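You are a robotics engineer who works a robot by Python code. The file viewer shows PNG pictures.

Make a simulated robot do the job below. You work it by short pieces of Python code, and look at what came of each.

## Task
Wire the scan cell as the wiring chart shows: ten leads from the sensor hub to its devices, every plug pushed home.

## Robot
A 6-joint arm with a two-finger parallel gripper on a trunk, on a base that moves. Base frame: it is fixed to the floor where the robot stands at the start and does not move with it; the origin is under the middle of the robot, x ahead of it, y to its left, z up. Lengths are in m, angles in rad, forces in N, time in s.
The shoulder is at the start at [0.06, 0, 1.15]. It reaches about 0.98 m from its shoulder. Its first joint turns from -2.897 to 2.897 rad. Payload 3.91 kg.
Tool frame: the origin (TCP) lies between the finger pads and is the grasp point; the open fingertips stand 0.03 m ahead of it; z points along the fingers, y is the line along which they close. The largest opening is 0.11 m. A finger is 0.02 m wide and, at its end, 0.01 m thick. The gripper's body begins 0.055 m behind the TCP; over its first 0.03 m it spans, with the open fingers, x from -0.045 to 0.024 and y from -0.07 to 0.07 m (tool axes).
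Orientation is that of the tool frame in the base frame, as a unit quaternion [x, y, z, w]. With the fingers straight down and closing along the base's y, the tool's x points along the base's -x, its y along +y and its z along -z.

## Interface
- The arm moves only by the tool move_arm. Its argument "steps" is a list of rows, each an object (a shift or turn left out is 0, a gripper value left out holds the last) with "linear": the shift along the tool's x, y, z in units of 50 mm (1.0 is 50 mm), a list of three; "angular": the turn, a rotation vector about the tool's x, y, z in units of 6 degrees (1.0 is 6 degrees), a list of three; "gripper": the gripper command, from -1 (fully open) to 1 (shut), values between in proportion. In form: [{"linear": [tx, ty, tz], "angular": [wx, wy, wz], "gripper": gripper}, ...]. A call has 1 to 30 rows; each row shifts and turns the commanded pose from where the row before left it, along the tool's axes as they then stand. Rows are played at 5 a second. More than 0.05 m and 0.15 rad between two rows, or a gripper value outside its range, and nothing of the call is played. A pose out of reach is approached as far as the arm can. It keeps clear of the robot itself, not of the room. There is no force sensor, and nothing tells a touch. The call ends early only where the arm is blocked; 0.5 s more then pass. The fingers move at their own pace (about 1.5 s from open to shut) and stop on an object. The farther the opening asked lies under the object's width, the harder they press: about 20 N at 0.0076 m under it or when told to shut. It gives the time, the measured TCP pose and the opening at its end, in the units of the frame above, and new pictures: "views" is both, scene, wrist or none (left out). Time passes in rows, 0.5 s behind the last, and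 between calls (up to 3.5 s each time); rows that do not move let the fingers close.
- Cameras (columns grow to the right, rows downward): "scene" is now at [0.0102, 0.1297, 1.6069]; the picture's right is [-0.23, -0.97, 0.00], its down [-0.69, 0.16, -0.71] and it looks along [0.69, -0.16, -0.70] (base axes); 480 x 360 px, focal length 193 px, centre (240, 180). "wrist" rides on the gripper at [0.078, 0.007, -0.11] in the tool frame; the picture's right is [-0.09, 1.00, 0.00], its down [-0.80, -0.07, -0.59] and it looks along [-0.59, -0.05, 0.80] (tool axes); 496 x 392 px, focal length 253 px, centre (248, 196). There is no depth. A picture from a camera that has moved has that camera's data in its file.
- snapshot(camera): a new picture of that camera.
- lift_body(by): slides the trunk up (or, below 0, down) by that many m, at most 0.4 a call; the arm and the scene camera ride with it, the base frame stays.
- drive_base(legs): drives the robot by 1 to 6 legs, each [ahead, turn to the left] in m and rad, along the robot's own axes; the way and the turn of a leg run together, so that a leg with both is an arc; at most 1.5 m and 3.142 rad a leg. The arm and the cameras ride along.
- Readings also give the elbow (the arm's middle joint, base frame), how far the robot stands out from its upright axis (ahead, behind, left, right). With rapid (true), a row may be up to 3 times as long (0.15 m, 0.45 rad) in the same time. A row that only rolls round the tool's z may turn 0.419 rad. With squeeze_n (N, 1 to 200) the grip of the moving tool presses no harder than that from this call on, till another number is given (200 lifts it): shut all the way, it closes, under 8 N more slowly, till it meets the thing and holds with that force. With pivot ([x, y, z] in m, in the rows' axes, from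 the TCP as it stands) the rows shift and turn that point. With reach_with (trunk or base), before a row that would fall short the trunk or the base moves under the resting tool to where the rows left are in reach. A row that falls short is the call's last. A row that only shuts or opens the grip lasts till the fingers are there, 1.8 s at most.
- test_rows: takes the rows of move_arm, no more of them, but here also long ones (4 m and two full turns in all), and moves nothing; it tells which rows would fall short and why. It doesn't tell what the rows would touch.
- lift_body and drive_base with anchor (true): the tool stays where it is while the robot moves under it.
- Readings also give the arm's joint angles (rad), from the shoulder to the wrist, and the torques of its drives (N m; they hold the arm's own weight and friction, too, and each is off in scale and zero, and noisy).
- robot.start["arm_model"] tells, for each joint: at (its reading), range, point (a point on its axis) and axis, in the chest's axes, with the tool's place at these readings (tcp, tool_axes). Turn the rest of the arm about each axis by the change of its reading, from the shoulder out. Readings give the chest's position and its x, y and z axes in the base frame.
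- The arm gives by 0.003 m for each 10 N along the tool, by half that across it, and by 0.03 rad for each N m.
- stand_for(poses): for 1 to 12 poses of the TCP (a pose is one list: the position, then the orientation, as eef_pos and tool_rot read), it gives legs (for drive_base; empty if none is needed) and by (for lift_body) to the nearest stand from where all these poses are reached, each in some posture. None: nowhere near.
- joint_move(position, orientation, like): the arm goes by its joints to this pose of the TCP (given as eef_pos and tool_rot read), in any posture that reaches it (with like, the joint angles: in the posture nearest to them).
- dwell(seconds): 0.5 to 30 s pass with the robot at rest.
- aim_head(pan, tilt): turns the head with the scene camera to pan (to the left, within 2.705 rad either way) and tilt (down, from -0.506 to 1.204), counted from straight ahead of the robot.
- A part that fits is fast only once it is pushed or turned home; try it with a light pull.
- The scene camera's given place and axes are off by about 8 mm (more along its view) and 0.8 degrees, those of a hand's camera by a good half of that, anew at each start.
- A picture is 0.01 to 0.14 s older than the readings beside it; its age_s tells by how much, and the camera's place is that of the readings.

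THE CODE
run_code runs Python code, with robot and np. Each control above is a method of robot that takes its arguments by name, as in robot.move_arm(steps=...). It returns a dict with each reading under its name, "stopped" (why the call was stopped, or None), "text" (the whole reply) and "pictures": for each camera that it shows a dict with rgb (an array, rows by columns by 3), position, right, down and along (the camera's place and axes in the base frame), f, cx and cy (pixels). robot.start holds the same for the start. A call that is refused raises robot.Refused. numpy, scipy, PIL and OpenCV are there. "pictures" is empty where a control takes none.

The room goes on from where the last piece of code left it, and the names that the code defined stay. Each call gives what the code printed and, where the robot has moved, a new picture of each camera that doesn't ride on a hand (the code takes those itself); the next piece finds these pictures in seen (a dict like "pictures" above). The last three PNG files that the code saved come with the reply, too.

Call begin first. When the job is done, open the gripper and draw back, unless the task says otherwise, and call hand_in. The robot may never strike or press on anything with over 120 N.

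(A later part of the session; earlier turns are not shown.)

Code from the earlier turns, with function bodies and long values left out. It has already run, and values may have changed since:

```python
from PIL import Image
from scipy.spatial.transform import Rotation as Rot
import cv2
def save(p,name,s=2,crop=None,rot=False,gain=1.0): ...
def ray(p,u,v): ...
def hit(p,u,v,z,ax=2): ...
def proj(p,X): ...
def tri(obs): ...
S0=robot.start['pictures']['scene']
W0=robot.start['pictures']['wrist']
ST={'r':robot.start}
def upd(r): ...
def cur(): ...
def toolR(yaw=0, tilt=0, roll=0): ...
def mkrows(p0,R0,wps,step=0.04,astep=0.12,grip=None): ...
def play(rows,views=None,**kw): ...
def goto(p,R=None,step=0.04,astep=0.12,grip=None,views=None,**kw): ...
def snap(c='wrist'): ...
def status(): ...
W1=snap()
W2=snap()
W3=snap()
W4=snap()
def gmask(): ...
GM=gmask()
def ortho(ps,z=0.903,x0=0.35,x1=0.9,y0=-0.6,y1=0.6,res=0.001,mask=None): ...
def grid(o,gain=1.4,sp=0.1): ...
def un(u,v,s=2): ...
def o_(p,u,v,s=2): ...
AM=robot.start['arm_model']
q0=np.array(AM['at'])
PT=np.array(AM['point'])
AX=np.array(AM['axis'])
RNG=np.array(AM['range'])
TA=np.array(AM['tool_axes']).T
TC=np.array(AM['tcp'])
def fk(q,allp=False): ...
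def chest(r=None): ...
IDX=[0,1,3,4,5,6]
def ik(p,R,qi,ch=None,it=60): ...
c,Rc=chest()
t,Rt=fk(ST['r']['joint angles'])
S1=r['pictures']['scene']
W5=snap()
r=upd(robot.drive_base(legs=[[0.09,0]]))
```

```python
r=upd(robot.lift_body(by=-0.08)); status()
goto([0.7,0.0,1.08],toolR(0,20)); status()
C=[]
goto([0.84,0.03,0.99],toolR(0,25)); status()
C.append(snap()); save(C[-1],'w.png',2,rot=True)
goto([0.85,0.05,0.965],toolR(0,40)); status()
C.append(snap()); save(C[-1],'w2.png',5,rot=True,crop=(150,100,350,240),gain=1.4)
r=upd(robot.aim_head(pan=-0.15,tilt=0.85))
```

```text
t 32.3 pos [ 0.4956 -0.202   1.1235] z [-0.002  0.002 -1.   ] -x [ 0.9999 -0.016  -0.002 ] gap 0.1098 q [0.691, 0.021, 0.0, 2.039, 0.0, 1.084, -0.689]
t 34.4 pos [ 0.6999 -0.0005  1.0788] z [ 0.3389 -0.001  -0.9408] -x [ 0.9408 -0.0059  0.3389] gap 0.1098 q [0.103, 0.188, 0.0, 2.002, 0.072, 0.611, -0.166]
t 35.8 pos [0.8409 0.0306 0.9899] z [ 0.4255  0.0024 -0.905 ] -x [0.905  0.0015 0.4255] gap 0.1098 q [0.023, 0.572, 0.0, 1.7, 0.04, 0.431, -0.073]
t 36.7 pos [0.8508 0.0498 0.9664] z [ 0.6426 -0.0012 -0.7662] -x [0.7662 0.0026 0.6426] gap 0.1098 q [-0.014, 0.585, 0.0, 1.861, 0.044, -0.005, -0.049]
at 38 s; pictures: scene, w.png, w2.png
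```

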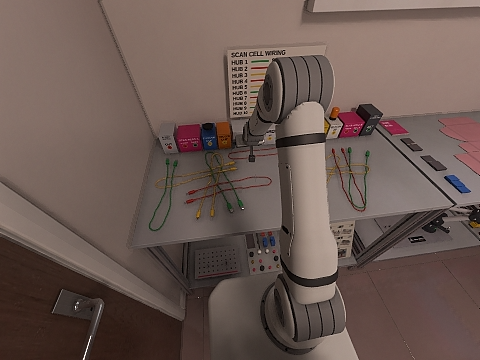

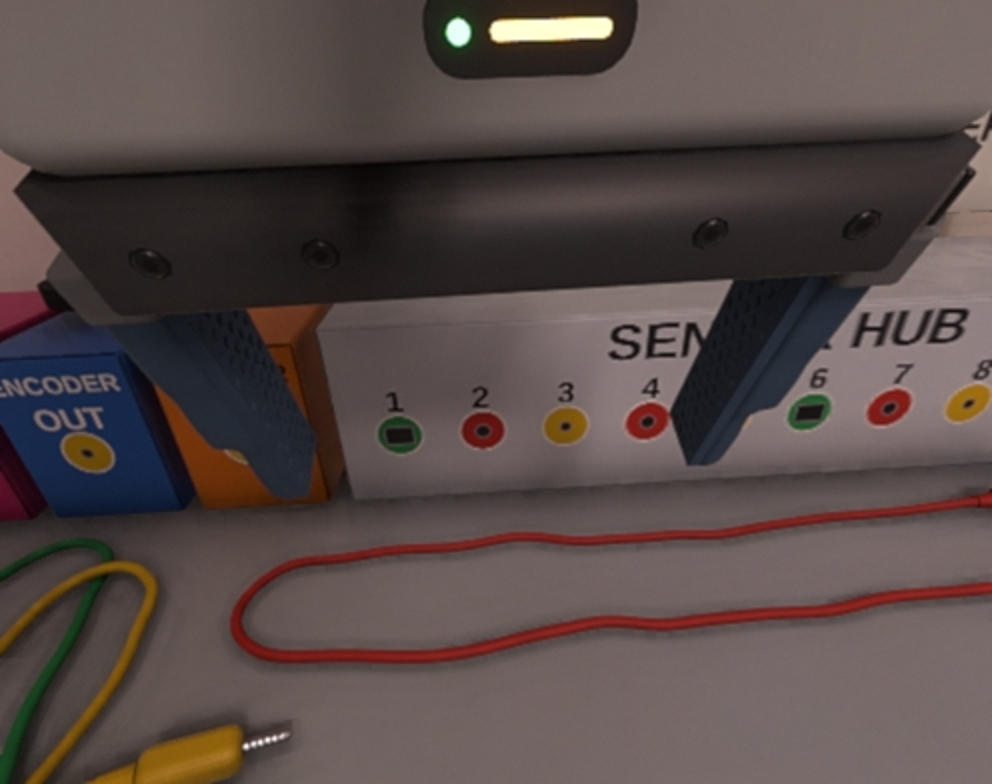

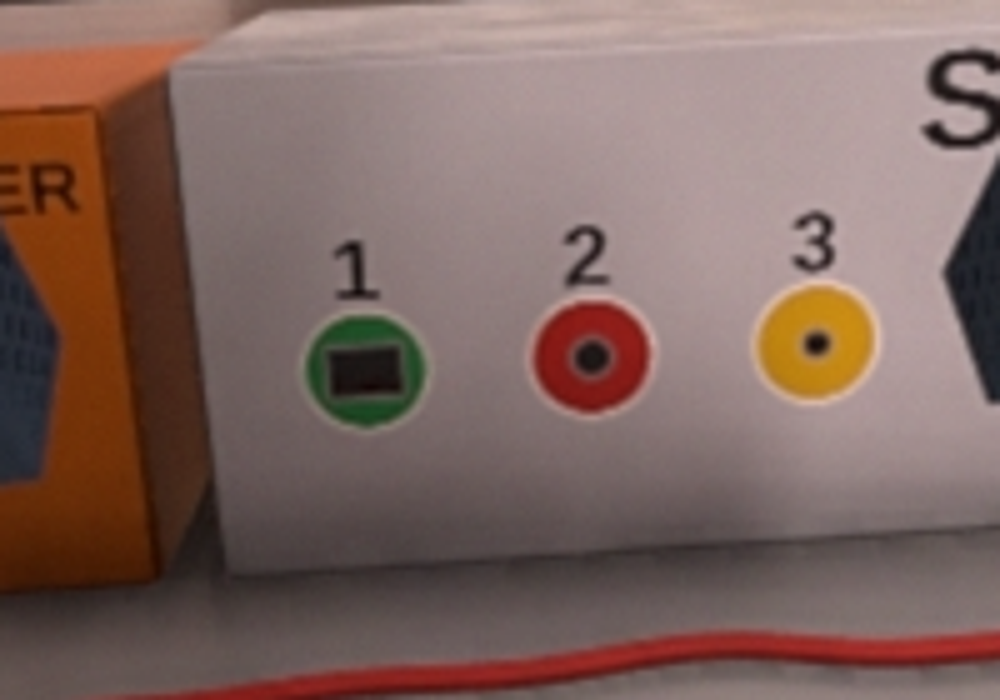

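```python
poses=[([0.82,0.0,1.0],20,25,0),([0.80,-0.10,1.02],-25,20,0),([0.80,-0.12,1.03],30,15,0),([0.84,-0.14,0.985],0,20,0),
([0.82,-0.1,1.02],0,20,25),([0.82,-0.05,1.02],0,20,-25),([0.70,-0.05,1.06],0,25,0),([0.86,-0.03,1.04],0,5,0),
([0.84,0.12,0.99],0,20,0),([0.84,0.26,0.99],0,20,0),([0.80,0.28,1.02],30,25,0),([0.80,0.2,1.0],-20,30,0),([0.85,0.36,1.0],12,25,0),([0.72,0.3,1.08],10,25,0)]
for p,ya,ti,ro in poses:
    r=goto(p,toolR(ya,ti,ro)); r=upd(robot.dwell(seconds=0.5)); status(); C.append(snap())
save(C[-2],'w.png',2,rot=True);save(C[-1],'w2.png',2,rot=True)
```

```text
t 39.9 pos [ 0.8178 -0.0004  0.9991] z [ 0.3966  0.145  -0.9065] -x [0.8523 0.3087 0.4223] gap 0.1098 q [0.134, 0.536, 0.0, 1.735, 0.422, 0.522, -0.831]
t 42.2 pos [ 0.8019 -0.0984  1.0199] z [ 0.3149 -0.1444 -0.9381] -x [ 0.8501 -0.3967  0.3464] gap 0.1098 q [0.202, 0.517, 0.0, 1.681, -0.131, 0.602, 0.311]
t 44.9 pos [ 0.8003 -0.12    1.0301] z [ 0.2219  0.1297 -0.9664] -x [0.8355 0.4857 0.257 ] gap 0.1098 q [0.328, 0.581, 0.0, 1.52, 0.258, 0.885, -1.021]
t 46.8 pos [ 0.8396 -0.14    0.9854] z [ 0.3389  0.0043 -0.9408] -x [0.9408 0.0013 0.3389] gap 0.1098 q [0.309, 0.67, 0.0, 1.51, 0.188, 0.641, -0.459]
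t 48.5 pos [ 0.8202 -0.1013  1.02  ] z [ 0.3447  0.3945 -0.8518] -x [ 0.9387 -0.1455  0.3126] gap 0.1098 q [0.384, 0.639, 0.0, 1.518, 0.677, 0.916, -0.726]
t 51.1 pos [ 0.8193 -0.0497  1.0204] z [ 0.3392 -0.3986 -0.8521] -x [0.9407 0.1449 0.3067] gap 0.1098 q [0.019, 0.538, 0.0, 1.7, -0.709, 0.637, 0.408]
t 52.9 pos [ 0.7003 -0.049   1.0591] z [ 0.4255 -0.0004 -0.905 ] -x [ 0.905  -0.002   0.4255] gap 0.1098 q [0.222, 0.204, 0.0, 2.065, 0.23, 0.454, -0.422]
t 54.8 pos [ 0.8602 -0.031   1.0397] z [ 0.0879 -0.0021 -0.9961] -x [ 0.9961 -0.0019  0.0879] gap 0.1098 q [0.11, 0.716, 0.0, 1.239, 0.01, 1.098, -0.127]
t 56.8 pos [0.8403 0.121  0.9913] z [ 0.3408  0.001  -0.9402] -x [0.9401 0.0059 0.3408] gap 0.1098 q [-0.136, 0.6, 0.0, 1.621, -0.072, 0.576, 0.168]
t 58.6 pos [0.839  0.2589 0.991 ] z [ 0.3426 -0.0007 -0.9395] -x [ 0.9395 -0.0039  0.3426] gap 0.1098 q [-0.367, 0.674, 0.0, 1.494, -0.195, 0.654, 0.489]
t 60.5 pos [0.802  0.2801 1.0177] z [ 0.3659  0.212  -0.9062] -x [0.7878 0.4479 0.4229] gap 0.1098 q [-0.354, 0.539, 0.0, 1.667, 0.164, 0.51, -0.309]
t 63.0 pos [0.7989 0.1997 1.0012] z [ 0.4693 -0.1671 -0.867 ] -x [ 0.8171 -0.29    0.4982] gap 0.1098 q [-0.363, 0.527, 0.0, 1.77, -0.681, 0.527, 1.229]
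t 64.9 pos [0.8496 0.3607 1.0003] z [ 0.413   0.0855 -0.9067] -x [0.886  0.1929 0.4218] gap 0.1098 q [-0.492, 0.742, 0.0, 1.356, -0.194, 0.63, 0.396]
t 66.8 pos [0.7219 0.3004 1.0782] z [ 0.4171  0.0737 -0.9059] -x [0.8921 0.1572 0.4235] gap 0.1098 q [-0.508, 0.328, 0.0, 1.826, -0.239, 0.583, 0.49]
at 67 s; pictures: scene, w.png, w2.png
```

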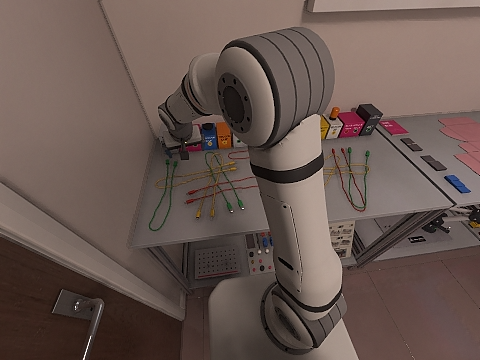

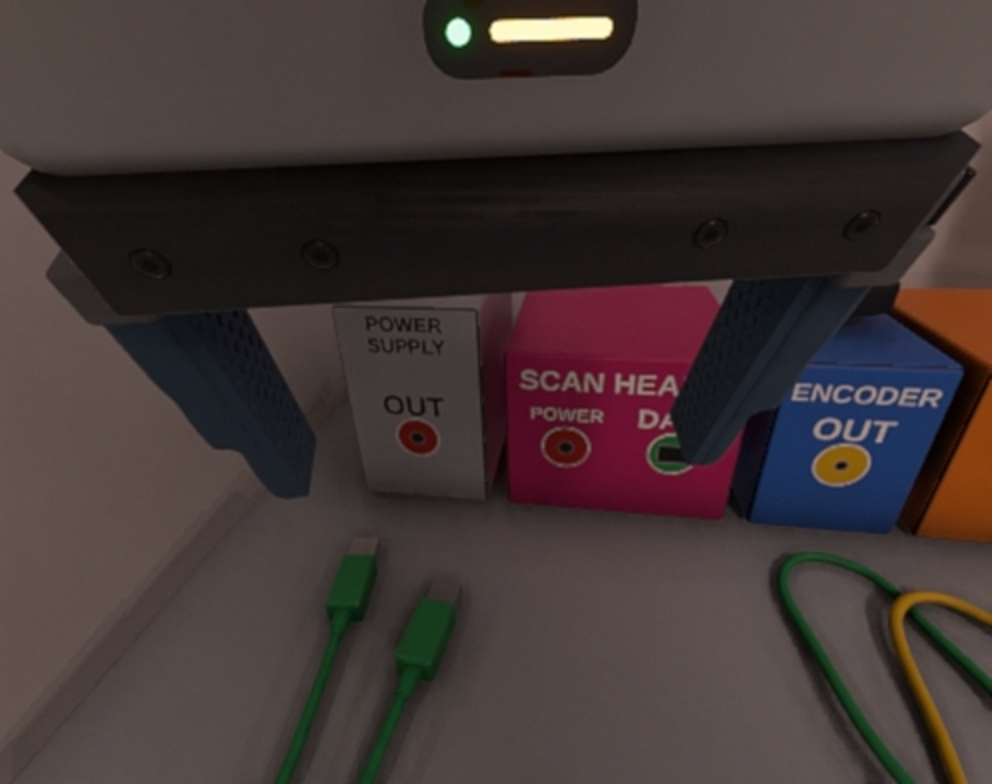

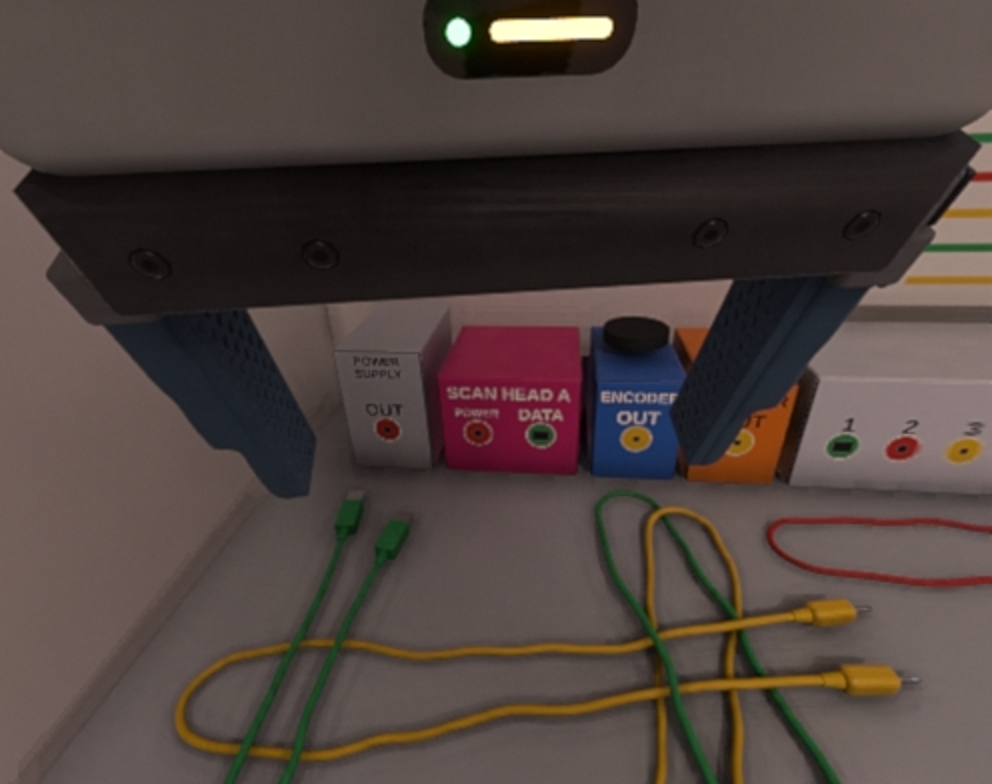

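```python
from scipy.optimize import least_squares
from scipy import ndimage as ndi
SK={}
h1=np.array([0.9306,0.0737,0.9236]);h10=np.array([0.9228,-0.2874,0.9211])
for i in range(10): SK['H%d'%(i+1)]=h1+(h10-h1)*i/9
SK['Apow']=tri([o_(W1,72,547),o_(W2,67,709),o_(W3,361,436)])[0]
SK['Adat']=tri([o_(W1,119,543),o_(W2,116,705),o_(W3,408,433)])[0]
SK['Enc']=tri([o_(W1,188,539),o_(W2,188,699),o_(W3,477,430)])[0]
SK['Trig']=tri([o_(W1,258,534),o_(W2,260,693),o_(W3,546,427)])[0]
SK['Int']=tri([o_(W1,720,501),o_(W2,742,653),o_(W4,422,441)])[0]
SK['Bea']=tri([o_(W1,786,497),o_(W2,811,648),o_(W4,493,437)])[0]
SK['Bpow']=tri([o_(W1,851,492),o_(W2,878,642),o_(W4,565,433)])[0]
SK['Bdat']=tri([o_(W1,895,488),o_(W2,924,638),o_(W4,613,429)])[0]
SK['Net']=hit(W1,*un(961,484),0.916,ax=0)
SK['Sup']=tri([o_(C[-2],418,437),o_(C[-1],388,429),o_(W1,2,552)])[0]
for k in SK: print(k,SK[k])
YAW=-0.0216
NX=np.array([np.cos(YAW),np.sin(YAW),0]);NY=np.array([-np.sin(YAW),np.cos(YAW),0]);NZ=np.array([0,0,1.])
def facepatch(p,X,half=0.022,res=0.00025):
    g=np.arange(-half,half+res/2,res)
    P=X[None,None]-g[None,:,None]*NY-g[:,None,None]*NZ
    uv=proj(p,P).astype(np.float32)
    return cv2.remap(p['rgb'],uv[...,0]-.5,uv[...,1]-.5,cv2.INTER_CUBIC),uv,g
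def findring(p,X,search=0.008,mask=None,rad=0.0125):
    res=0.00025
    if (X-np.array(p['position']))@np.array(p['along'])<0.03: return None
    im,uv,g=facepatch(p,X,search+rad+0.001,res)
    n=len(g);c=n//2;R_=int(rad/res)
    u,v=uv[c,c]
    if not(12<u<484 and 12<v<380): return None
    f=im.astype(np.float32)
    yy,xx=np.mgrid[-R_:R_+1,-R_:R_+1];disk=(xx**2+yy**2<=R_**2);rb=np.round(np.hypot(xx,yy)[disk]).astype(int)
    cnt=np.bincount(rb)
    def score(i,j):
        w=f[c+i-R_:c+i+R_+1,c+j-R_:c+j+R_+1]
        a=w[disk];b=w[::-1,::-1][disk]
        # energy of the radial profile minus asymmetry
        m=np.stack([np.bincount(rb,a[:,k])/cnt for k in range(3)],-1)[rb]
        return ((m-a.mean(0))**2).sum(1).mean(),((a-b)**2).sum(1).mean()/4
    S=int(search/res);best=None
    for i in range(-S,S+1,4):
        for j in range(-S,S+1,4):
            e,a=score(i,j)
            if best is None or e-a>best[0]: best=(e-a,i,j)
    _,i0,j0=best
    i0=int(np.clip(i0,-S,S));j0=int(np.clip(j0,-S,S))
    A=np.array([[score(i0+i,j0+j)[1] for j in range(-3,4)] for i in range(-3,4)])
    i,j=np.unravel_index(A.argmin(),A.shape)
    if i in(0,6) or j in(0,6): return None
    di=0.5*(A[i-1,j]-A[i+1,j])/(A[i-1,j]-2*A[i,j]+A[i+1,j]);dj=0.5*(A[i,j-1]-A[i,j+1])/(A[i,j-1]-2*A[i,j]+A[i,j+1])
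    e,a=score(i0+i-3,j0+j-3)
    Xn=X-(j0+j-3+dj)*res*NY-(i0+i-3+di)*res*NZ
    uvn=proj(p,Xn)
    m=GM if mask is None else mask
    if m is not False:
        for d in (NY,-NY,NZ,-NZ):
            a_,b_=proj(p,Xn+d*0.013)
            if not(0<a_<495 and 0<b_<391) or m[int(b_),int(a_)]: return None
    return uvn,a/e,Xn
OBS=[]
for i,p in enumerate(C):
    s=''
    for k,X in SK.items():
        if np.linalg.norm(X-p['position'])>0.42: continue
        f=findring(p,X)
        if f and f[1]<0.12: OBS.append((i,k,f[0])); s+=' %s(%.2f)'%(k,f[1])
    print(i,s)
```

```text
H1 [0.9306 0.0737 0.9236]
H2 [0.9297 0.0336 0.9233]
H3 [ 0.9289 -0.0065  0.923 ]
H4 [ 0.928  -0.0467  0.9228]
H5 [ 0.9271 -0.0868  0.9225]
H6 [ 0.9263 -0.1269  0.9222]
H7 [ 0.9254 -0.167   0.9219]
H8 [ 0.9245 -0.2072  0.9217]
H9 [ 0.9237 -0.2473  0.9214]
H10 [ 0.9228 -0.2874  0.9211]
Apow [0.9403 0.3442 0.922 ]
Adat [0.9383 0.2941 0.9227]
Enc [0.936  0.2209 0.9222]
Trig [0.9343 0.1469 0.9216]
Int [ 0.9238 -0.3619  0.9192]
Bea [ 0.9198 -0.4355  0.9196]
Bpow [ 0.9197 -0.5108  0.9184]
Bdat [ 0.9178 -0.561   0.9194]
Net [ 0.916  -0.6356  0.9193]
Sup [0.9424 0.417  0.9223]
0  H1(0.02) H2(0.02) H3(0.05) H7(0.01) Enc(0.02)
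1  H1(0.02) H2(0.03) H3(0.02) H6(0.01) Enc(0.02)
2  H1(0.01) H2(0.02) H3(0.02) H6(0.01) H7(0.01) Trig(0.07)
3  H2(0.01) H3(0.03) H5(0.01) H6(0.01) H7(0.01) H8(0.02) H9(0.02) H10(0.03)
4  H1(0.01) H2(0.01) H3(0.05) H4(0.01) H5(0.02) H6(0.02) H9(0.01) H10(0.02)
5  H2(0.01) H5(0.02) H6(0.02) H7(0.02) H8(0.04) Int(0.03)
6  H1(0.01) H2(0.01) H3(0.02) H4(0.01) H5(0.01) H6(0.01) Trig(0.09)
7  H3(0.02) H4(0.01) H5(0.02) H6(0.01) H7(0.01) H8(0.02) H9(0.01) H10(0.03)
8  H2(0.02) H3(0.04) H4(0.02) H5(0.03) H6(0.01) H7(0.02)
9  H2(0.02) H3(0.02) H4(0.01) H5(0.03) H8(0.05) H9(0.02) H10(0.04) Trig(0.07)
10  H1(0.03) H5(0.02) Apow(0.03) Adat(0.02) Trig(0.05)
11  H1(0.01) H2(0.02) Adat(0.02) Enc(0.07)
12  Apow(0.05) Adat(0.02) Trig(0.02) Sup(0.03)
13  H1(0.01) H2(0.01) Apow(0.02) Enc(0.03) Trig(0.04)
14  Apow(0.04) Enc(0.01) Sup(0.01)
15  Apow(0.06) Adat(0.01) Enc(0.02)
at 67 s; pictures: none, as the robot has not moved
```

```python
def camR(p):
    M=np.array([p['right'],p['down'],p['along']],float).T
    return Rot.from_matrix(M)
def corr(p,m,dv=None):
    q=dict(p); R=camR(p)
    pos=np.array(p['position'])+R.apply(m[:3]); R=R*Rot.from_rotvec(m[3:6])
    if dv is not None:
        Rd=Rot.from_rotvec(dv[3:]); pos=p['tcp']+dv[:3]+Rd.apply(pos-p['tcp']); R=Rd*R
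        q['tcp']=p['tcp']+dv[:3]; q['R']=Rd*p['R']
    M=R.as_matrix(); q.update(position=pos,right=M[:,0],down=M[:,1],along=M[:,2],f=p['f']*(1+m[6]))
    return q
def BA(C,OBS,sp=0.0003,sr=0.001,sf=0.002,spx=0.12):
    names=sorted({k for _,k,_ in OBS}); n=len(C)
    x0=np.r_[np.zeros(7),np.concatenate([SK[k] for k in names]),np.zeros(6*n)]
    def res(x,full=False):
        m=x[:7];P=dict(zip(names,x[7:7+3*len(names)].reshape(-1,3)));D=x[7+3*len(names):].reshape(-1,6)
        cs=[corr(C[i],m,D[i]) for i in range(n)]
        r=np.concatenate([proj(cs[i],P[k])-uv for i,k,uv in OBS])
        if full: return m,P,D,r
        return np.r_[r/spx,m[:3]/0.005,m[3:6]/0.01,m[6]/sf,(D[:,:3]/sp).ravel(),(D[:,3:]/sr).ravel()]
    s=least_squares(res,x0,loss='soft_l1',f_scale=2,x_scale=0.001)
    cov=np.linalg.inv(s.jac.T@s.jac)
    return res(s.x,True)+(np.sqrt(np.diag(cov)),)
m,P,D,r,sd=BA(C,OBS)
print('mount',m,'sd',sd[:7]); print('rms px',r.std(),np.abs(r).max()); print(D*1000)
for k in SK:
    if k in P: print(k,P[k])
# camera in tool frame as given
for p in C[:6]: print(p['R'].inv().apply(p['position']-p['tcp']),(p['R'].inv()*camR(p)).as_rotvec())
```

```text
mount [ 0.0008 -0.0033  0.0034 -0.0004 -0.002  -0.0005  0.0013] sd [0.0004 0.0006 0.0006 0.0011 0.0011 0.0007 0.0016]
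rms px 0.04661056281872521 0.13885520636085857
[[-0.056   0.4262 -0.8867  0.2814  0.564  -0.4485]
 [-0.5791 -0.717  -0.3514 -0.8343  0.5283  0.4177]
 [-0.9183 -0.0036  0.8127  0.8858 -0.1855 -0.3916]
 [ 0.1299  0.1671  0.2337  1.1633 -0.4871 -0.6809]
 [ 0.4932  0.5956  0.1246  0.6572 -0.6807 -0.2648]
 [ 0.8835 -1.2162  1.8457  0.0117 -1.0492 -1.0438]
 [-0.5013  0.4276 -0.3351  0.8911  0.8274 -0.1679]
 [ 0.0195 -0.3858 -0.3035 -0.9366  0.3265  0.0853]
 [ 0.1097  0.0036  0.0957 -0.1761 -0.4104  0.176 ]
 [-0.1313 -0.0164  0.0613 -0.4984  0.1411  1.0731]
 [-0.0924 -0.6096 -0.7364 -0.2245  0.5782 -0.0295]
 [ 0.8271  0.6278 -0.0838  0.7684 -0.3123  1.4119]
 [-0.1595  0.7215  0.1785  0.0451 -0.0758  1.1472]
 [ 0.1321  0.4534 -0.1678 -0.1112  0.1446  0.8043]
 [ 0.2198 -0.3496  0.9269 -0.6763 -0.7413 -0.2786]
 [-0.2362 -0.7451 -0.1551 -0.6119  0.8037 -1.8753]]
H1 [0.9328 0.0721 0.9191]
H2 [0.9315 0.0322 0.9191]
H3 [ 0.9303 -0.0078  0.9191]
H4 [ 0.9289 -0.0477  0.9192]
H5 [ 0.9275 -0.0876  0.9193]
H6 [ 0.9264 -0.1276  0.9191]
H7 [ 0.9252 -0.1675  0.9191]
H8 [ 0.9236 -0.2072  0.9192]
H9 [ 0.9225 -0.2473  0.9192]
H10 [ 0.9211 -0.2871  0.9193]
Apow [0.9413 0.3416 0.9191]
Adat [0.9399 0.2917 0.919 ]
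Enc [0.9375 0.2188 0.9191]
Trig [0.9352 0.1449 0.919 ]
Int [ 0.9551 -0.4037  0.8927]
Sup [0.9445 0.4166 0.9185]
[ 0.0776  0.006  -0.1102] [-0.4814 -0.5282  1.5953]
[ 0.0801  0.0075 -0.1104] [-0.4843 -0.5305  1.5967]
[ 0.0776  0.0071 -0.1088] [-0.4831 -0.5253  1.595 ]
[ 0.0777  0.0057 -0.1104] [-0.4807 -0.5279  1.5937]
[ 0.0802  0.0071 -0.1101] [-0.4836 -0.5261  1.5955]
[ 0.0799  0.008  -0.1085] [-0.4813 -0.5261  1.5975]
at 67 s; pictures: none, as the robot has not moved
```

```python
YAW=-0.0326
NX=np.array([np.cos(YAW),np.sin(YAW),0]);NY=np.array([-np.sin(YAW),np.cos(YAW),0])
OBS=[o for o in OBS if o[1]!='Int']
m,P,D,r,sd=BA(C,OBS,sp=0.0006,sr=0.0012,spx=0.08)
print('mount',m,'sd',sd[:7]); print('rms px',r.std(),np.abs(r).max()); print(D.std(0)*1000)
MOUNT=m.copy()
for k in P: SK[k]=P[k]
A=np.array([P[k] for k in P]); print(np.polyfit(A[:,1],A[:,0],1),np.polyfit(A[:,1],A[:,2],1),np.linalg.norm(P['H1']-P['H10']))
CC=[corr(C[i],m,D[i]) for i in range(len(C))]
# true camera in (noisy) tool reading
Lp=np.array([C[i]['R'].inv().apply(CC[i]['position']-C[i]['tcp']) for i in range(len(C))])
Lr=np.array([(C[i]['R'].inv()*camR(CC[i])).as_rotvec() for i in range(len(C))])
print(Lp.mean(0),Lp.std(0),Lr.mean(0),Lr.std(0))
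CAMP=Lp.mean(0);CAMR=Rot.from_rotvec(Lr.mean(0))
ims=[facepatch(CC[1],P['H2'],0.06,0.00025)[0],facepatch(CC[14],P['Apow'],0.06,0.00025)[0]]
im=np.hstack(ims).copy()
for z in range(0,60,5):
    rr=int(240+z*4); cv2.line(im,(230,rr),(250,rr),(255,255,0),1); cv2.putText(im,str(z),(255,rr+4),0,0.35,(255,255,0),1);cv2.line(im,(710,rr),(730,rr),(255,255,0),1)
save(im,'o.png',1.5,gain=1.4)
```

```text
mount [ 0.0008 -0.0029  0.0034 -0.0004 -0.0015 -0.0003  0.0008] sd [0.0006 0.0009 0.0009 0.0013 0.0014 0.0011 0.0015]
rms px 0.03393679377629471 0.10441598785592987
[0.5856 0.6683 0.6604 0.6711 0.279  0.7404]
[0.0317 0.9305] [0.0001 0.9194] 0.3593801676957174
[ 0.079   0.0078 -0.1055] [0.0007 0.0005 0.0007] [-0.4817 -0.5287  1.5967] [0.0012 0.0011 0.0012]
at 67 s; pictures: o.png
```

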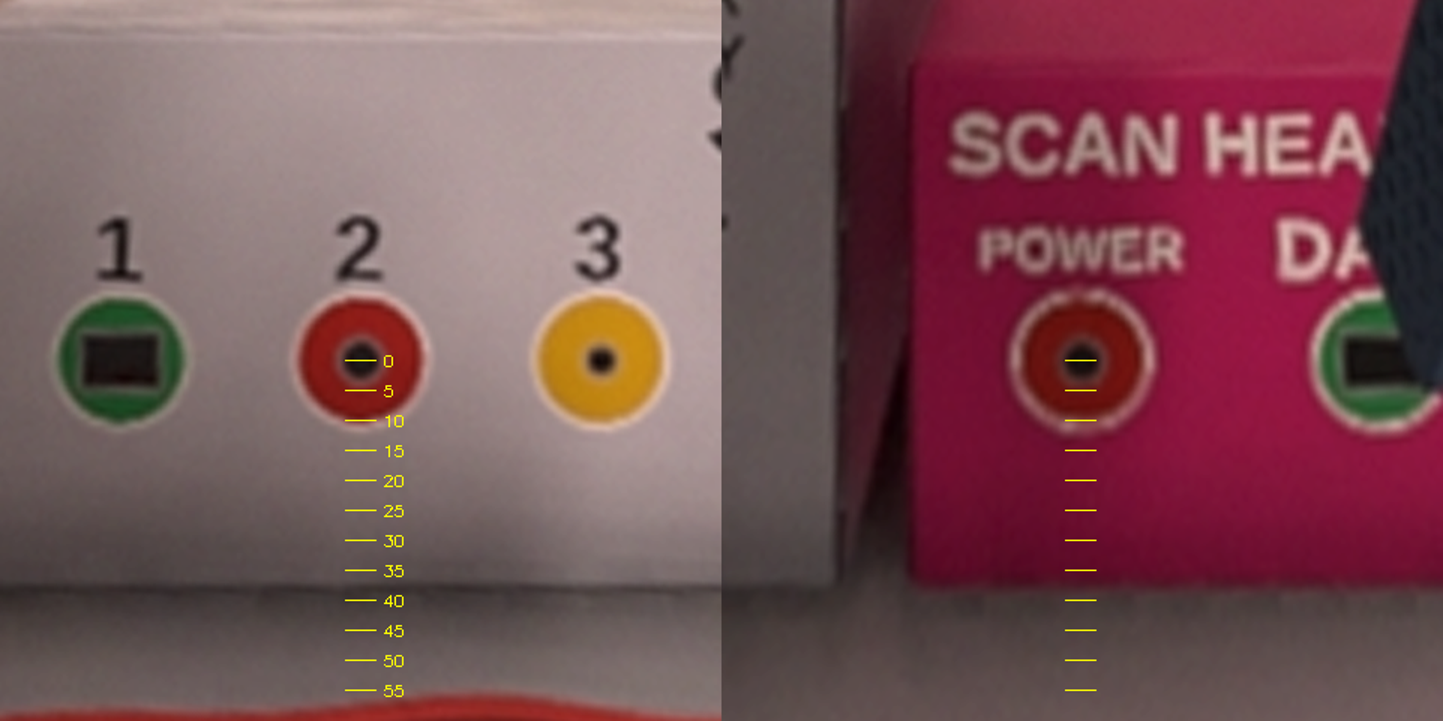

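```python
ZT=0.8815
FC=253.3*(1+MOUNT[6])
def snap(c='wrist'):
    r=robot.snapshot(camera=c); p=dict(r['pictures'][c])
    if c!='wrist': return p
    p['tcp'],p['R']=cur(); p['q']=ST['r']['joint angles']; p['gap']=ST['r']['finger_gap']
    q=corr(p,MOUNT)
    R2=camR(q)*CAMR.inv(); R=Rot.concatenate([R2,p['R']]).mean()
    t2=q['position']-R.apply(CAMP)
    return setpose(q,(t2+p['tcp'])/2,R)
def setpose(q,t,R):
    q=dict(q);M=(R*CAMR).as_matrix()
    q.update(tcp=np.array(t),R=R,position=t+R.apply(CAMP),right=M[:,0],down=M[:,1],along=M[:,2],f=FC); return q
T=[]
for x,y in ((0.76,0.37),(0.78,0.2),(0.68,0.2),(0.58,0.2),(0.58,0.36),(0.85,0.2),(0.84,-0.17)):
    goto([x,y,0.98],toolR(0,0)); T.append(snap())
status()
save(grid(ortho(T,z=ZT+0.004,x0=0.45,x1=0.95,y0=-0.05,y1=0.55,res=0.0004),gain=1.6),'o.png',1)
```

```text
t 77.4 pos [ 0.8405 -0.1703  0.9777] z [-0.004  0.002 -1.   ] -x [ 1.     0.002 -0.004] gap 0.1098 q [0.316, 0.855, 0.0, 1.145, 0.002, 1.143, -0.337]
at 77 s; pictures: scene, o.png
```

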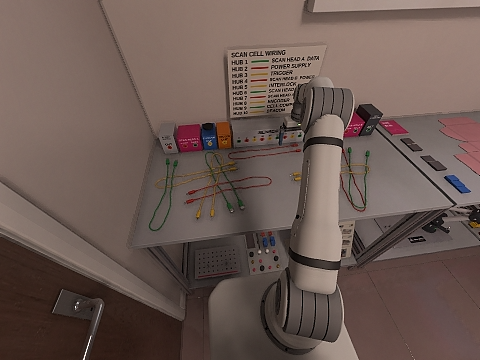

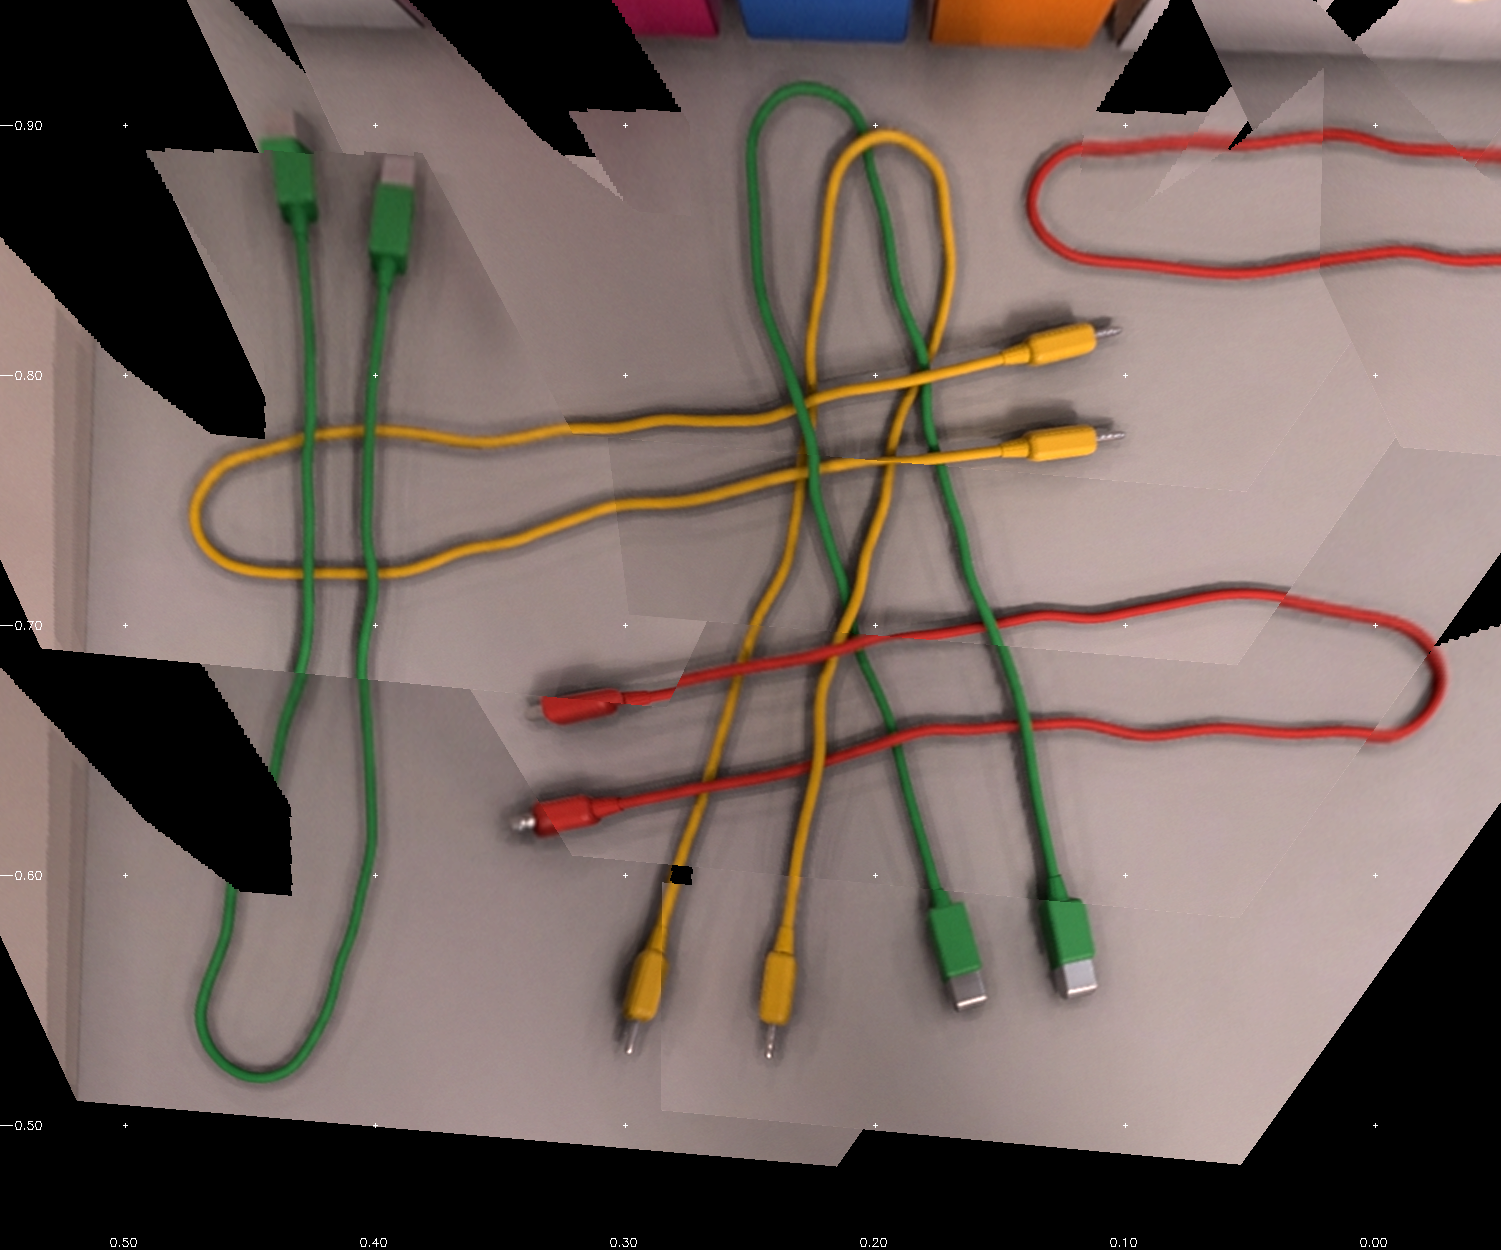

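```python
def gv(w): return float(np.clip(1-2*w/0.11,-1,1))
def grip(w,n=1,**kw):
    return play([{'gripper':gv(w)}]*n,**kw)
def draw(p,pts,name,crop=None,s=5,gain=1.5,lines=()):
    a=p['rgb']; crop=crop or (0,0,496,392)
    a=a[crop[1]:crop[3],crop[0]:crop[2]]
    im=cv2.resize(np.clip(a*gain,0,255).astype(np.uint8),None,fx=s,fy=s,interpolation=cv2.INTER_CUBIC)
    f=lambda X:tuple(int(round(v*16)) for v in (proj(p,X)-crop[:2])*s-0.5)
    for X in pts: cv2.circle(im,f(X),24,(0,255,255),-1,cv2.LINE_AA,4)
    for L in lines:
        for a_,b_ in zip(L[:-1],L[1:]): cv2.line(im,f(a_),f(b_),(0,255,255),1,cv2.LINE_AA,4)
    im=np.ascontiguousarray(im[::-1,::-1])
    if name: Image.fromarray(im).save(name)
    return im
def fingerpts(p):
    g=p['gap']/2
    return [p['tcp']+p['R'].apply([x,s*y,z]) for s in(-1,1) for x in(-.01,.01) for y in (g,g+0.01) for z in (0.03,)]
goto([0.80,-0.18,1.0],toolR(-45,10),grip=gv(0.03))
goto([0.825,-0.19,0.96],toolR(-90,20)); status()
p=snap();PA=p
draw(p,fingerpts(p),'w.png',crop=(150,80,350,260))
save(grid(ortho([p],z=ZT+0.0065,x0=0.78,x1=0.93,y0=-0.27,y1=-0.1,res=0.0002,mask=0*GM),gain=1.6,sp=0.02),'o.png',1)
```

```text
t 81.3 pos [ 0.8264 -0.1894  0.9574] z [-0.0067 -0.3438 -0.939 ] -x [ 0.0026 -0.939   0.3438] gap 0.0295 q [0.248, 0.817, 0.0, 1.316, -0.421, 0.962, 1.538]
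at 81 s; pictures: scene, w.png, o.png
```

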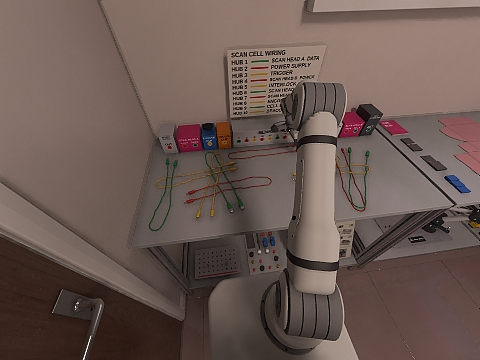

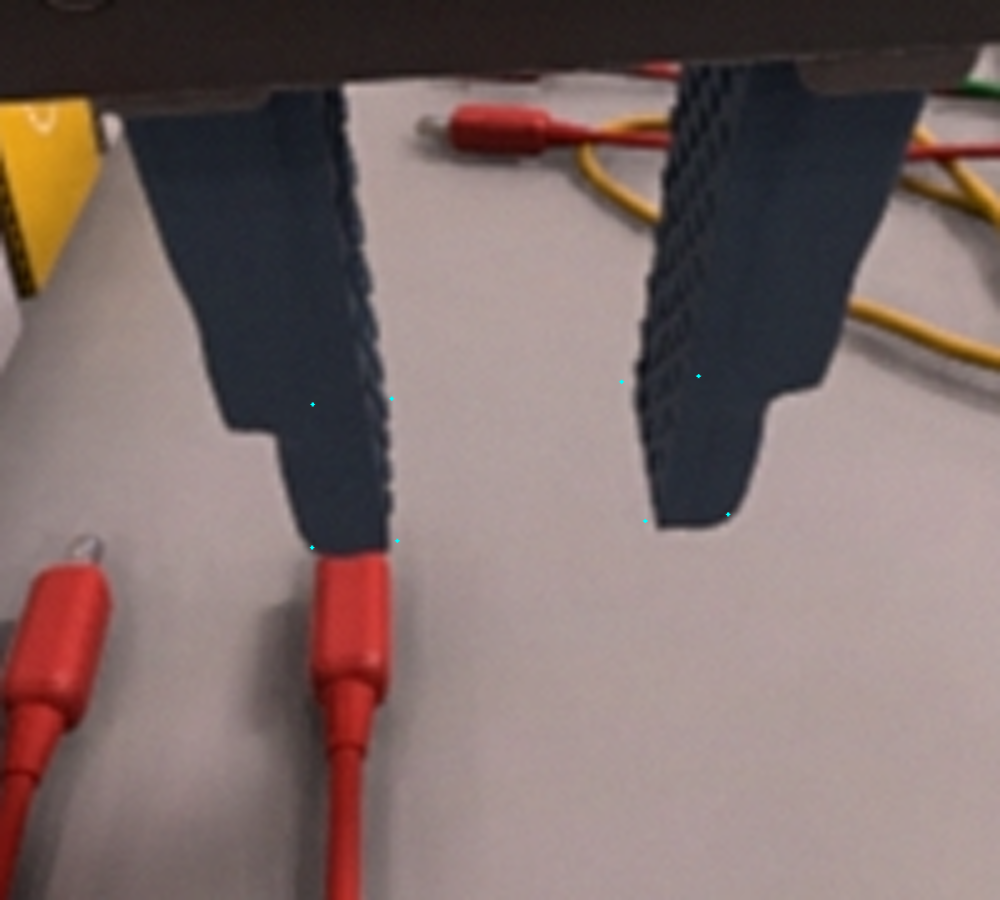

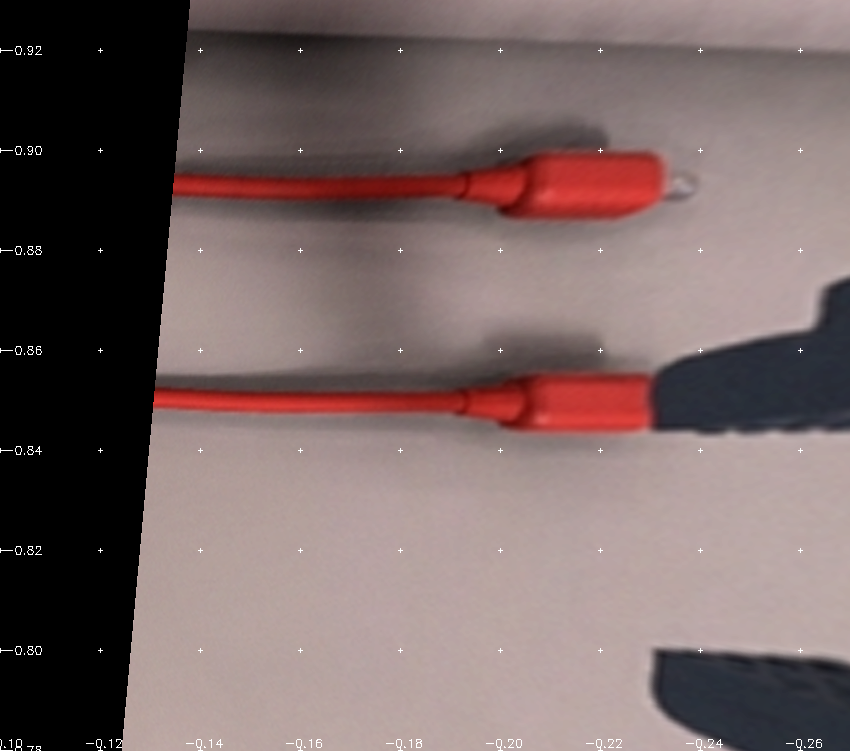

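```python
def toolhit(p,u,v,val,ax):
    o,d=ray(p,u,v);o=p['R'].inv().apply(o-p['tcp']);d=p['R'].inv().apply(d);return o+d*(val-o[ax])/d[ax]
for uv in [(18,190),(980,145),(110,316),(880,272),(50,272),(935,232),(0,150),(992,108)]:
    print(uv,toolhit(PA,*un(*uv),0.024,0),toolhit(PA,*un(*uv),-0.055,2))
save(PA,'w.png',2,rot=True,gain=1.4)
p=T[-1]
save(grid(ortho([p],z=ZT+0.0055,x0=0.78,x1=0.93,y0=-0.27,y1=-0.1,res=0.0002,mask=0*GM),gain=1.6,sp=0.02),'o.png',1)
s=snap('scene'); save(s,'s.png',10,crop=(260,70,340,180),gain=1.5)
```

```text
(18, 190) [ 0.024   0.0551 -0.0741] [-0.0096  0.084  -0.055 ]
(980, 145) [ 0.024  -0.0558 -0.0742] [-0.0097 -0.0947 -0.055 ]
(110, 316) [ 0.024   0.0566 -0.0551] [ 0.0239  0.0567 -0.055 ]
(880, 272) [ 0.024  -0.0556 -0.0547] [ 0.0243 -0.0552 -0.055 ]
(50, 272) [ 0.024   0.0592 -0.0631] [ 0.0135  0.069  -0.055 ]
(935, 232) [ 0.024  -0.0593 -0.0616] [ 0.0157 -0.0694 -0.055 ]
(0, 150) [ 0.024   0.0537 -0.0785] [-0.024   0.0938 -0.055 ]
(992, 108) [ 0.024  -0.0537 -0.0785] [-0.024  -0.1074 -0.055 ]
at 81 s; pictures: w.png, o.png, s.png
```

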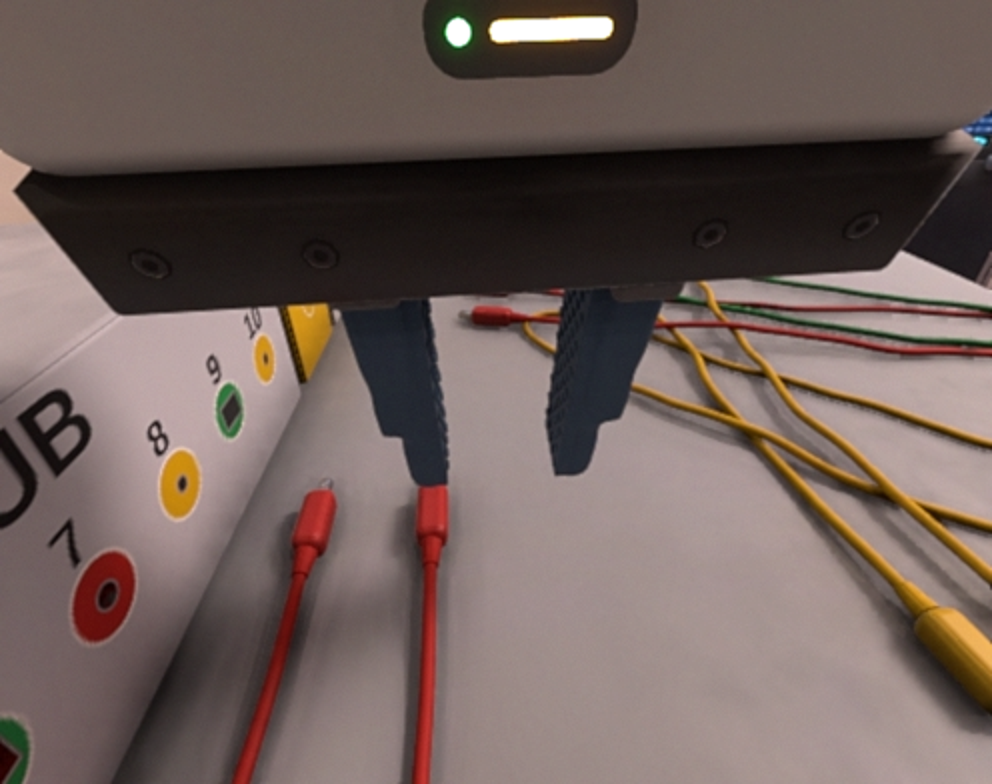

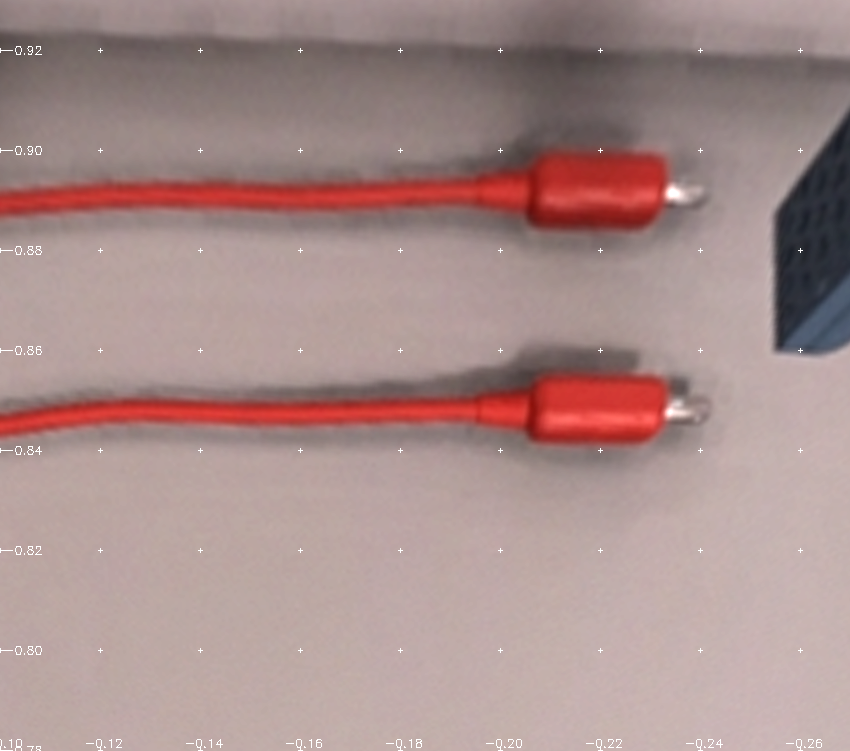

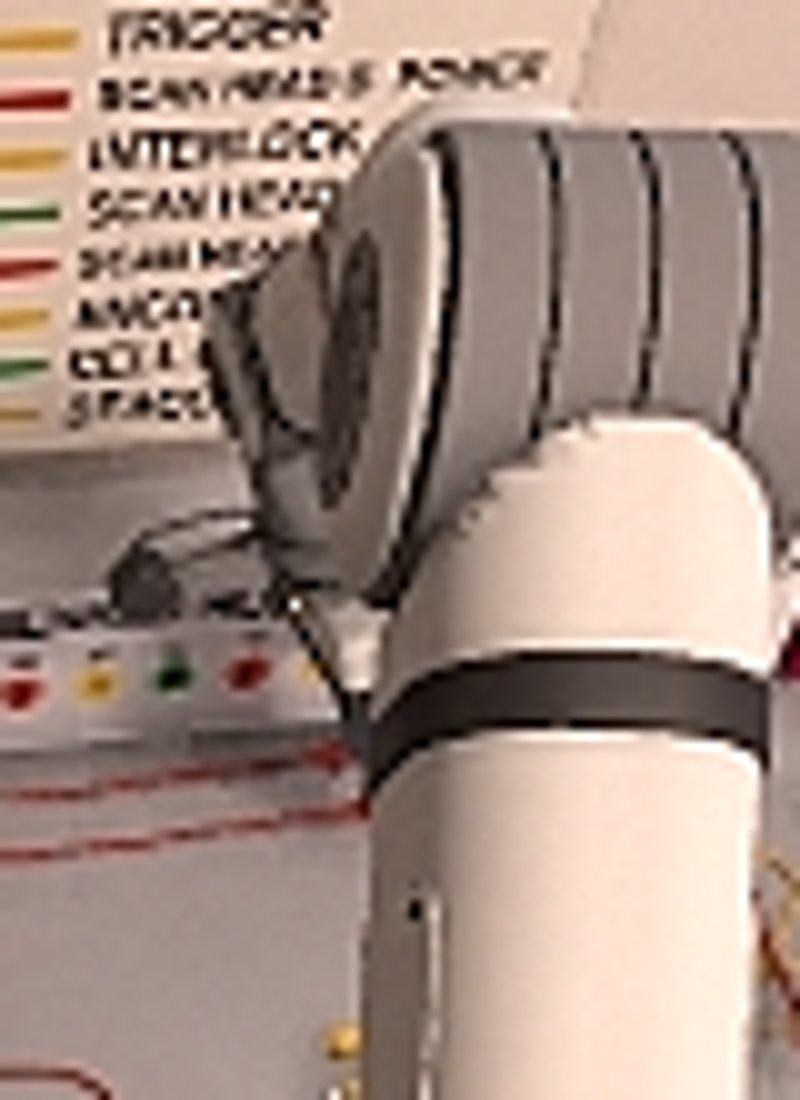

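```python
from scipy.spatial import ConvexHull
def soft(p,col):
    a=p['rgb'].astype(np.float32)+1; R_,G_,B_=a[...,0],a[...,1],a[...,2]; S=R_+G_+B_
    if col=='r': s=((R_-G_)/S-0.06)/0.36
    elif col=='y': s=((np.minimum(R_,G_*1.45)-B_*1.15)/S-0.03)/0.30
    else: s=((G_-R_)/S+0.04)/0.26
    if col=='r': s=s*np.clip(1-((G_-B_)/S-0.08)/0.1,0,1)*np.clip(1-((B_-G_)/S-0.06)/0.06,0,1)
    return np.clip(s,0,1)
DIM={'r':dict(L=0.027,W=0.0115,H=0.0115,rr=0.0025,pin=0.009,pw=0.0055,ph=0.0055),
     'y':dict(L=0.027,W=0.0115,H=0.0115,rr=0.0025,pin=0.014,pw=0.0035,ph=0.0035),
     'g':dict(L=0.028,W=0.016,H=0.0105,rr=0.0012,pin=0.012,pw=0.012,ph=0.007)}
_sp=np.array([[x,y,z] for x in(-1,0,1) for y in(-1,0,1) for z in(-1,0,1) if (x,y,z)!=(0,0,0)],float);_sp/=np.linalg.norm(_sp,axis=1)[:,None]
_cn=np.array([[x,y,z] for x in(-1,1) for y in(-1,1) for z in(-1,1)],float)
def parts(d):
    h=np.array([d['L'],d['W'],d['H']])/2-d['rr']
    body=(_cn[:,None]*h+_sp[None]*d['rr']).reshape(-1,3)
    an=np.linspace(0,2*np.pi,12,endpoint=False)
    boot=np.r_[np.c_[np.full(12,-d['L']/2),0.0037*np.cos(an),0.0037*np.sin(an)],np.c_[np.full(12,-d['L']/2-0.011),0.0027*np.cos(an),0.0027*np.sin(an)]]
    return body,boot
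def sdist(uv,G):
    e=ConvexHull(uv).equations; return (G@e[:,:2].T+e[:,2]).max(1)
def plugR(yaw,pitch=0,roll=0): return Rot.from_euler('ZYX',[yaw,-pitch,roll],degrees=True)
def roi(p,c,R,d,mar=4):
    body,boot=parts(d); uv=proj(p,c+R.apply(body)); lo=np.floor(uv.min(0)-mar-12).astype(int);hi=np.ceil(uv.max(0)+mar+12).astype(int)
    lo=np.maximum(lo,0);hi=np.minimum(hi,[495,391])
    I=np.stack(np.meshgrid(np.arange(lo[0],hi[0]),np.arange(lo[1],hi[1])),-1).reshape(-1,2)
    b2=boot.copy(); b2[12:,0]+=0.006
    k=np.minimum(sdist(uv,I+0.5),sdist(proj(p,c+R.apply(b2)),I+0.5)+1)<mar
    return I[k]
def silres(p,S,I,c,R,d):
    body,boot=parts(d);G=I+0.5
    sd=np.minimum(sdist(proj(p,c+R.apply(body)),G),sdist(proj(p,c+R.apply(boot)),G))
    return 1/(1+np.exp(np.clip(sd/0.45,-30,30)))-S[I[:,1],I[:,0]]
def fitplug(ps,col,x,y,yaw,dims=False,z=None,freez=False):
    d=dict(DIM[col]); Ss=[soft(p,col) for p in ps]
    v=np.array([x,y,yaw*1e-3/3,(ZT+d['H']/2) if z is None else z,d['L'],d['W'],d['H'],d['rr']]); fr=[0,1,2]+([3] if freez or dims else [])+([4,5,6,7] if dims else [])
    def un_(v): 
        e=dict(d);e.update(L=v[4],W=v[5],H=v[6],rr=v[7]);return np.array([v[0],v[1],v[3]]),plugR(v[2]*3e3),e
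    for mar in (9,5,3):
        Is=[roi(p,*un_(v),mar) for p in ps]
        def f(w):
            u=v.copy();u[fr]=u[fr]+w*1e-3;return np.concatenate([silres(p,S,I,*un_(u)) for p,S,I in zip(ps,Ss,Is)])
        s=least_squares(f,np.zeros(len(fr)),method='lm',diff_step=None); v[fr]+=s.x*1e-3
    c,R,e=un_(v); return dict(c=c,yaw=v[2]*3e3,R=R,d=e,rms=s.fun.std(),col=col)
def outline(c,R,d):
    h=np.array([d['L'],d['W'],d['H']])/2;t=d['L']/2+d['pin']
    top=np.array([[-1,-1,1],[1,-1,1],[1,1,1],[-1,1,1],[-1,-1,1]])*h
    return [c+R.apply(top),c+R.apply([[t,-d['pw']/2,0],[t,d['pw']/2,0]]),c+R.apply([[t,0,-d['ph']/2],[t,0,d['ph']/2]])]
for ps,col,x,y,yaw in [([PA,T[6]],'r',0.892,-0.219,-90),([T[1],T[2],T[5]] [:2]+[C[0]][:0],'y',0.773,0.125,-86),([T[3],T[4]][:1]+[T[4]],'y',0.555,0.239,178),([T[0],CC[14],CC[15]],'g',0.862,0.393,-5),([T[3]],'g',0.575,0.167,-165)]:
    f=fitplug(ps,col,x,y,yaw,dims=len(ps)>1);print(col,f['c'],f['yaw'],f['rms'],{k:round(v,4) for k,v in f['d'].items()})
save(T[3],'w.png',6,rot=True,crop=(120,10,330,130),gain=1.5)
save(CC[14],'w2.png',10,rot=True,crop=(255,35,345,135),gain=1.8)
```

```text
r [ 0.895  -0.22    0.8826] -90.74391270838338 0.0763685857893962 {'L': np.float64(0.0293), 'W': np.float64(0.0123), 'H': np.float64(0.0121), 'rr': np.float64(0.0046), 'pin': 0.009, 'pw': 0.0055, 'ph': 0.0055}
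y [0.7739 0.1282 0.8879] -84.90873589855318 0.1004508751490071 {'L': np.float64(0.0318), 'W': np.float64(0.0141), 'H': np.float64(0.013), 'rr': np.float64(0.0064), 'pin': 0.014, 'pw': 0.0035, 'ph': 0.0035}
y [0.5547 0.239  0.8856] 171.02199926529406 0.11090717626089418 {'L': np.float64(0.0301), 'W': np.float64(0.0128), 'H': np.float64(0.0141), 'rr': np.float64(0.0052), 'pin': 0.014, 'pw': 0.0035, 'ph': 0.0035}
g [0.8579 0.3935 0.8845] -7.276365169171627 0.07344182753746376 {'L': np.float64(0.0286), 'W': np.float64(0.0153), 'H': np.float64(0.0124), 'rr': np.float64(0.0029), 'pin': 0.012, 'pw': 0.012, 'ph': 0.007}
g [0.5738 0.1694 0.8867] -163.51067951777054 0.16790705380685686 {'L': np.float64(0.028), 'W': np.float64(0.016), 'H': np.float64(0.0105), 'rr': np.float64(0.0012), 'pin': 0.012, 'pw': 0.012, 'ph': 0.007}
at 81 s; pictures: w.png, w2.png
```

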